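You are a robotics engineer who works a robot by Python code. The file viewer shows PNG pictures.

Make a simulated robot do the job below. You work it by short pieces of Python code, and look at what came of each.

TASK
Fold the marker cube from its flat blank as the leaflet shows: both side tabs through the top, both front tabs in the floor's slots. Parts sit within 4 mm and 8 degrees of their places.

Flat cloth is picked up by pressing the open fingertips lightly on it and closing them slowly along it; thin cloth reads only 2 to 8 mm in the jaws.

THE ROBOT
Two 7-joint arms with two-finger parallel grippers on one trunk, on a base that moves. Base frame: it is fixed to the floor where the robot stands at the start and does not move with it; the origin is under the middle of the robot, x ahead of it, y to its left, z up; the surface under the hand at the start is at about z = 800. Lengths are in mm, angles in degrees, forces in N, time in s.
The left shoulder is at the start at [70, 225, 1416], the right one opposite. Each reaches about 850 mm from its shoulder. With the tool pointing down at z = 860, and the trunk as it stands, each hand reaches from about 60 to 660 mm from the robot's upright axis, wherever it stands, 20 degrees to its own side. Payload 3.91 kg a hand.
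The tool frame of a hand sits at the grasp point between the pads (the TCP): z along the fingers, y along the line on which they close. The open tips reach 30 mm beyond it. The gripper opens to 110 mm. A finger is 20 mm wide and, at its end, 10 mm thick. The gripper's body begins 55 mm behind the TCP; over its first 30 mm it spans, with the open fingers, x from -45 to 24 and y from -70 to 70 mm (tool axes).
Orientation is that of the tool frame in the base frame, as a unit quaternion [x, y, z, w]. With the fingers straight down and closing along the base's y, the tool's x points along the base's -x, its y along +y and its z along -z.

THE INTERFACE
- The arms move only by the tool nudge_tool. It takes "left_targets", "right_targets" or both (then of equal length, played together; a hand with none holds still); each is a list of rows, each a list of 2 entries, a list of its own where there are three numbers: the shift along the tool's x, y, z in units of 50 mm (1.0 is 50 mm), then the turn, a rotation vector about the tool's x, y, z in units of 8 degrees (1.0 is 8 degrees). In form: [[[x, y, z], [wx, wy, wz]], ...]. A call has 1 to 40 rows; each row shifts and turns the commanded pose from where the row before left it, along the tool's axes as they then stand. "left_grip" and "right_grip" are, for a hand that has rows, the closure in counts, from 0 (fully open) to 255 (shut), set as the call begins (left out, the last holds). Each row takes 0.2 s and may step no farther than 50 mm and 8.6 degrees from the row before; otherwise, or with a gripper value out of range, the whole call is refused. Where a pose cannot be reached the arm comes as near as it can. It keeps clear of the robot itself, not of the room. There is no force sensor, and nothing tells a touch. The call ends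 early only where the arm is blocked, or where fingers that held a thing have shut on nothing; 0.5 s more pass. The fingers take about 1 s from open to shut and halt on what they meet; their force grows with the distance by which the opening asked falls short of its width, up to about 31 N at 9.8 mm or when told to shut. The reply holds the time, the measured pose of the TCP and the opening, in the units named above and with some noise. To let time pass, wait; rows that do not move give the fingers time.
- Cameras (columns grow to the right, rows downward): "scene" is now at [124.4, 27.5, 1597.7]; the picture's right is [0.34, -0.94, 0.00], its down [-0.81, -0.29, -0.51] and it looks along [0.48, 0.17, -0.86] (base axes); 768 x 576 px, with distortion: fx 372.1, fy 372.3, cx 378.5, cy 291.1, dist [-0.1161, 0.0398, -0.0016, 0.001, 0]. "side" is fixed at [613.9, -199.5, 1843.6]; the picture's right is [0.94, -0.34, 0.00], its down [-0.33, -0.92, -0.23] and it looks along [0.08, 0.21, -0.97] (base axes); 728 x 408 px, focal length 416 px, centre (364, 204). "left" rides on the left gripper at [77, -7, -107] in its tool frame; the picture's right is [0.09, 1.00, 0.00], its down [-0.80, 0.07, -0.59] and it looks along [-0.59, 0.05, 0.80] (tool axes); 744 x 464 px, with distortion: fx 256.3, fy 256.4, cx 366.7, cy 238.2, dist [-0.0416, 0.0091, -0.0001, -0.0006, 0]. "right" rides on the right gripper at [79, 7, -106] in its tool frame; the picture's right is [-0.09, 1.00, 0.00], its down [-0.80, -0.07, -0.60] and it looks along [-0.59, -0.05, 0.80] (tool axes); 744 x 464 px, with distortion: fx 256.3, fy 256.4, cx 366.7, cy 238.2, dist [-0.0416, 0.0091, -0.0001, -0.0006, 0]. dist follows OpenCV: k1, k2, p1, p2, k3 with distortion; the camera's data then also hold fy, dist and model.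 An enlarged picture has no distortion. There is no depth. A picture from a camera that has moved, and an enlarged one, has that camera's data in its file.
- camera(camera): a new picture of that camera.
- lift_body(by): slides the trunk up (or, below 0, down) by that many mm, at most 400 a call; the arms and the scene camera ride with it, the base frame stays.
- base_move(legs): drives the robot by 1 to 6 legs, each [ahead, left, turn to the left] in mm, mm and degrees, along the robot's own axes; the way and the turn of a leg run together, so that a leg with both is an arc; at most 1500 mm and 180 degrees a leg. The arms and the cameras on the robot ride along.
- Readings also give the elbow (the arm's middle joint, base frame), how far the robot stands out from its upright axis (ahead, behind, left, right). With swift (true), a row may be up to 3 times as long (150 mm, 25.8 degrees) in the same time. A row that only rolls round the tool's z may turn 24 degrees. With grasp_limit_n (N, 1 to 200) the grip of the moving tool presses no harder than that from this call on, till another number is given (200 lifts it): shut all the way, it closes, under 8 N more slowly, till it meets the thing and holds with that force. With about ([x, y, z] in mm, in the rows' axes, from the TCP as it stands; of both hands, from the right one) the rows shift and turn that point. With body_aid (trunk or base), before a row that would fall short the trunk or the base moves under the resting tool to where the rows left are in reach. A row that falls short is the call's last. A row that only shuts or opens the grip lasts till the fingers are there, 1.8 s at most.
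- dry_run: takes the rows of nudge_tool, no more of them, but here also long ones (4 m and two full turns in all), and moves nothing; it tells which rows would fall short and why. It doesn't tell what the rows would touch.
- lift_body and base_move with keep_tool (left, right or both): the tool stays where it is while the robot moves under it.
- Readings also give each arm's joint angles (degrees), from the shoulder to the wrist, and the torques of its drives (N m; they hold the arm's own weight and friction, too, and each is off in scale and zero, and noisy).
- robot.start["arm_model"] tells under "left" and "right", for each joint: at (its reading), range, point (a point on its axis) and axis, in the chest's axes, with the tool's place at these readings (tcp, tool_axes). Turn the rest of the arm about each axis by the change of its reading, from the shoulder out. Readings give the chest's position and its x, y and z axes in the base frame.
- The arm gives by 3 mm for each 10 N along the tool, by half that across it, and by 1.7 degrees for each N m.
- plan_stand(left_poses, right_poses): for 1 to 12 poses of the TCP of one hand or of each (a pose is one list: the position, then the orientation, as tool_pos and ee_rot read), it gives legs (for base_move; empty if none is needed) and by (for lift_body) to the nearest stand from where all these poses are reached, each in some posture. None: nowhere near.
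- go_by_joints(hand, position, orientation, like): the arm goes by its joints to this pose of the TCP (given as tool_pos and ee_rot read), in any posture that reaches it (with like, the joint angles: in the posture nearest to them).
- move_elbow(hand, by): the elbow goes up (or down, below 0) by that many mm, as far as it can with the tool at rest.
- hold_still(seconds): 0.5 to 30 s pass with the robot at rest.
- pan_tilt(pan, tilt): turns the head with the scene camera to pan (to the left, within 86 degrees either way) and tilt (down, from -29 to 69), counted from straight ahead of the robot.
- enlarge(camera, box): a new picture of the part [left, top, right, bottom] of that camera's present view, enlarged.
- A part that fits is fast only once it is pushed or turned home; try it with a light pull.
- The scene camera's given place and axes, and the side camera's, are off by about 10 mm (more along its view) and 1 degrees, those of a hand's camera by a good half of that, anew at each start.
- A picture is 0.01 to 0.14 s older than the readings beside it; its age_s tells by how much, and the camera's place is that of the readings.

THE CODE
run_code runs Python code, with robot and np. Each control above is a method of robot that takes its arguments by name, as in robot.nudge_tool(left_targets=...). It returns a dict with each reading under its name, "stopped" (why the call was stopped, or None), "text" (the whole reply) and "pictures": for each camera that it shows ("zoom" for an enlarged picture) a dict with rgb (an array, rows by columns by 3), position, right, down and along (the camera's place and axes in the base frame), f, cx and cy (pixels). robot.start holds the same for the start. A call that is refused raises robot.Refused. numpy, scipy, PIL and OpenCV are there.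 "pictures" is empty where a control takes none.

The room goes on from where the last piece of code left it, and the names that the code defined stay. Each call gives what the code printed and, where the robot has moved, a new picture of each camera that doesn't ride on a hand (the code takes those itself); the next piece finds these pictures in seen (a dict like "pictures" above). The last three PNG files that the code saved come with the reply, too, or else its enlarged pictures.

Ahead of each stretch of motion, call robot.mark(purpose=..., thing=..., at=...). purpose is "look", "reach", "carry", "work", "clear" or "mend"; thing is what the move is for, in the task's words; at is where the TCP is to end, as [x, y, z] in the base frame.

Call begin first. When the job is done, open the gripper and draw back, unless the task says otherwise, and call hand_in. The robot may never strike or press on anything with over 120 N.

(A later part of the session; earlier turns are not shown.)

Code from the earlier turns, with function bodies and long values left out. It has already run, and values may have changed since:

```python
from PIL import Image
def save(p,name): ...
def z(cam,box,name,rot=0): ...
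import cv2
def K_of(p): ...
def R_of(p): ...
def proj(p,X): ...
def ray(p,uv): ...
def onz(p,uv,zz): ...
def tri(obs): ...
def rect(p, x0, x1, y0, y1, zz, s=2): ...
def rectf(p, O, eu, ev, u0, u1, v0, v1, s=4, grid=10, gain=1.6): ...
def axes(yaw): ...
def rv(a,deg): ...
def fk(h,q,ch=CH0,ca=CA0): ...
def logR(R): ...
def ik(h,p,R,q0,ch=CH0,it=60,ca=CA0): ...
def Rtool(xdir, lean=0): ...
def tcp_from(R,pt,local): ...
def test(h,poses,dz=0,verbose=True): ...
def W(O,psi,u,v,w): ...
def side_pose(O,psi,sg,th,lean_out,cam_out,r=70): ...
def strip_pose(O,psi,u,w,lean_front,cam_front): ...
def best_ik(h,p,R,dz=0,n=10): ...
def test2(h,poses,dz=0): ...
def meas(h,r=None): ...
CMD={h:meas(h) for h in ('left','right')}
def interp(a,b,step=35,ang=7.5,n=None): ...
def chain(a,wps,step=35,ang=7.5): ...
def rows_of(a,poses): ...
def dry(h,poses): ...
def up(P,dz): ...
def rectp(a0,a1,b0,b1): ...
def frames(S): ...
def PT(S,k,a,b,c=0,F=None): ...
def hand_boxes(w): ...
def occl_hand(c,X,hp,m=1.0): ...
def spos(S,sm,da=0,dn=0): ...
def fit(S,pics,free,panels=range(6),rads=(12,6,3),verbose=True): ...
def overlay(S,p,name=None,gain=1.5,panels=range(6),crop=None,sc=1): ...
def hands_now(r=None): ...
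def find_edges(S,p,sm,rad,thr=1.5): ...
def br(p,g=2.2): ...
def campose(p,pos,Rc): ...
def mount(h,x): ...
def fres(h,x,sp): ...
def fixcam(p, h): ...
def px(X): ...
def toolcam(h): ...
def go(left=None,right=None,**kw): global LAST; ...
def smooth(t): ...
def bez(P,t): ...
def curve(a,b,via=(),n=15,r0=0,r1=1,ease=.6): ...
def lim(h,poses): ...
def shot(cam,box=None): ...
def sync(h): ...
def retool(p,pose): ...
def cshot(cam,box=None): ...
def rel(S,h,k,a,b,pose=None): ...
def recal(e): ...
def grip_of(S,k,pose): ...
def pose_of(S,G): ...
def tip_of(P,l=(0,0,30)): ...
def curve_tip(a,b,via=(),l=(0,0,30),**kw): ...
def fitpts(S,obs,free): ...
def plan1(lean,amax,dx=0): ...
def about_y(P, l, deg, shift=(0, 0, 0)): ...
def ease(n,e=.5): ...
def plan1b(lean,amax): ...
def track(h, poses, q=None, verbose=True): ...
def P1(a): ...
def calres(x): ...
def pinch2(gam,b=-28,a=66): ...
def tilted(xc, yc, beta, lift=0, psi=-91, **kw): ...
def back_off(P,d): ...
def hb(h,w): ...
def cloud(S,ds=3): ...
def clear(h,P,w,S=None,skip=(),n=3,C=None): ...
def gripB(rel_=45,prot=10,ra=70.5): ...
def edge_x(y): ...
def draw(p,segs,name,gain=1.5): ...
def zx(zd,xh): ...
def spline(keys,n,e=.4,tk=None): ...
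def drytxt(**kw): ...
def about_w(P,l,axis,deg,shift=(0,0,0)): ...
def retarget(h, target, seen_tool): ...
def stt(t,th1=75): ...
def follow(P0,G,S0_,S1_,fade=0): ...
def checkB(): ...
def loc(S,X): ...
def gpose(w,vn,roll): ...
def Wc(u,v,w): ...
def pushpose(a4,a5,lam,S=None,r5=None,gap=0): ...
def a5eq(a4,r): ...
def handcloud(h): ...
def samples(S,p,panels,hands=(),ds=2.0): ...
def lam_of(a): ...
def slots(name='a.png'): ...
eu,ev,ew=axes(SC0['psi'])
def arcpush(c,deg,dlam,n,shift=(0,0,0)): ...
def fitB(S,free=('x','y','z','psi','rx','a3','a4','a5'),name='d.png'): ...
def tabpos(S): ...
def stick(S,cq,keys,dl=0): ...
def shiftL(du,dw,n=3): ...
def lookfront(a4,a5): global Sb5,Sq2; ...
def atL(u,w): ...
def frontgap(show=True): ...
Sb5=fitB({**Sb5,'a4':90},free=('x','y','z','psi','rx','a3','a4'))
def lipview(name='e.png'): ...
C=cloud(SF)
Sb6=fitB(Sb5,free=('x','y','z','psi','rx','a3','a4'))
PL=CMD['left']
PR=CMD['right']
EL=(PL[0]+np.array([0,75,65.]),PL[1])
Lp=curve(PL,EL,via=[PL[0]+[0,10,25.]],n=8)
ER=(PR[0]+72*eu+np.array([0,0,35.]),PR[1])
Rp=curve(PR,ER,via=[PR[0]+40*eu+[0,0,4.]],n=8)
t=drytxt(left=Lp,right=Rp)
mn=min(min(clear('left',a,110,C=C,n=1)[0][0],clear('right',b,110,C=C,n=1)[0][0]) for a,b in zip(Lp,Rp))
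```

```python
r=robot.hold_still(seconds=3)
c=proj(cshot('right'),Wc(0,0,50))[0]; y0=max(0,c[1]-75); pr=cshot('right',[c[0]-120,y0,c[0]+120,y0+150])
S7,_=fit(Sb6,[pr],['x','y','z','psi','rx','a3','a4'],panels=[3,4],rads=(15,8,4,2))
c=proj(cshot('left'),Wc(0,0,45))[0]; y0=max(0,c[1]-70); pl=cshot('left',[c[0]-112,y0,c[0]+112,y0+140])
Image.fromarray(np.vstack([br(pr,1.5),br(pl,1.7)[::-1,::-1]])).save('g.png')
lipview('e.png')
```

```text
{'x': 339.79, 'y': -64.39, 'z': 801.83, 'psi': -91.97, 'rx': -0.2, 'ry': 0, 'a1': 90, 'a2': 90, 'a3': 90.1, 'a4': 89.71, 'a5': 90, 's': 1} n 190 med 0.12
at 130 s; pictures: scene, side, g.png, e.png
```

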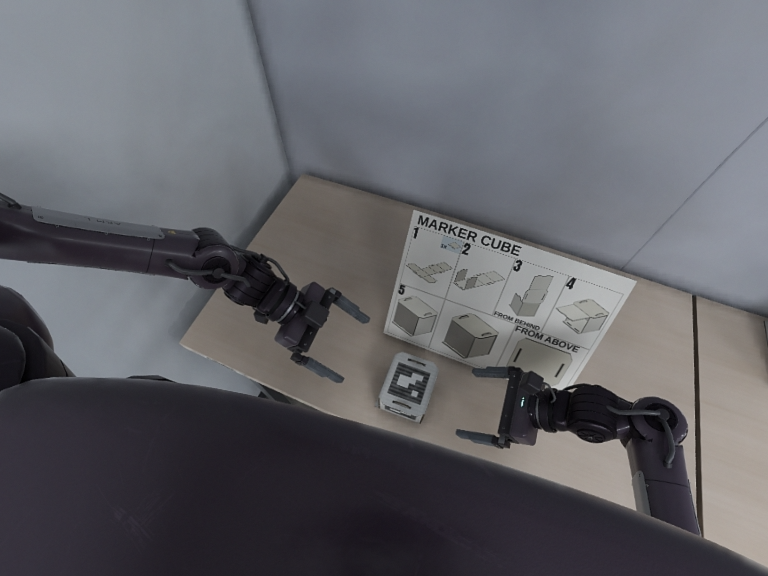

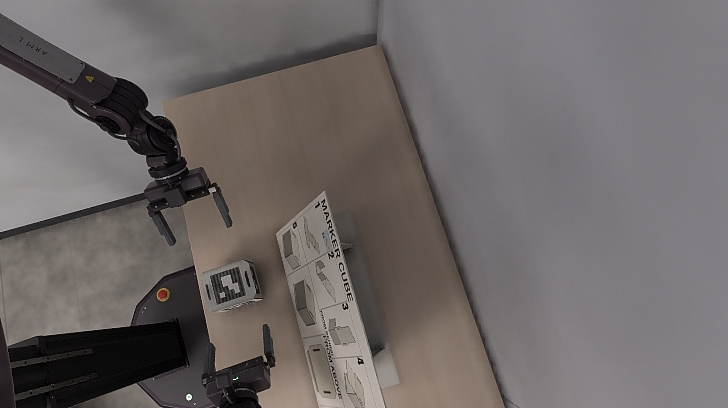

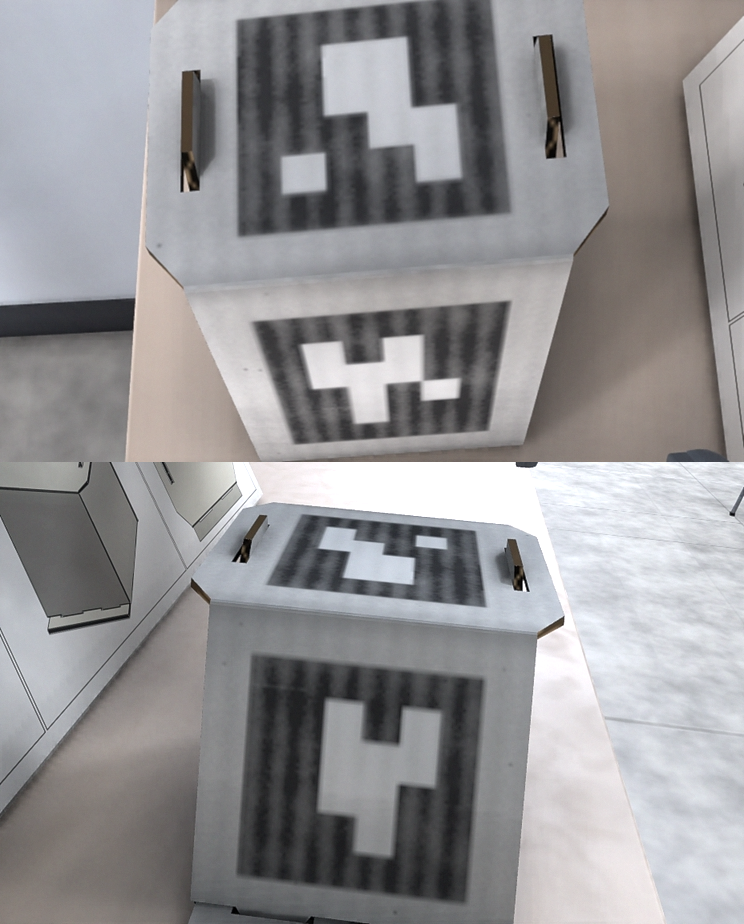

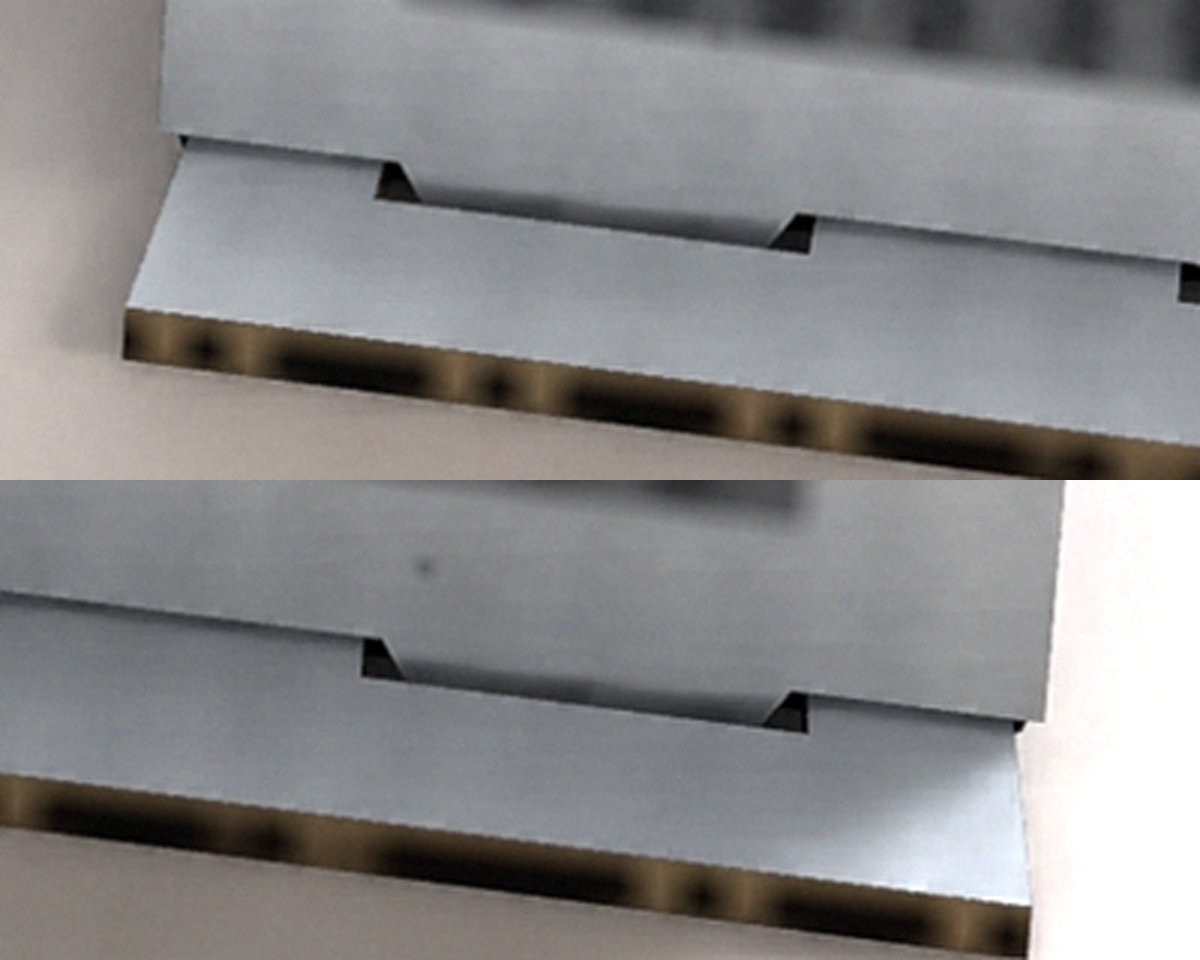

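Request:
hand_in()

```text
Handed in.
```

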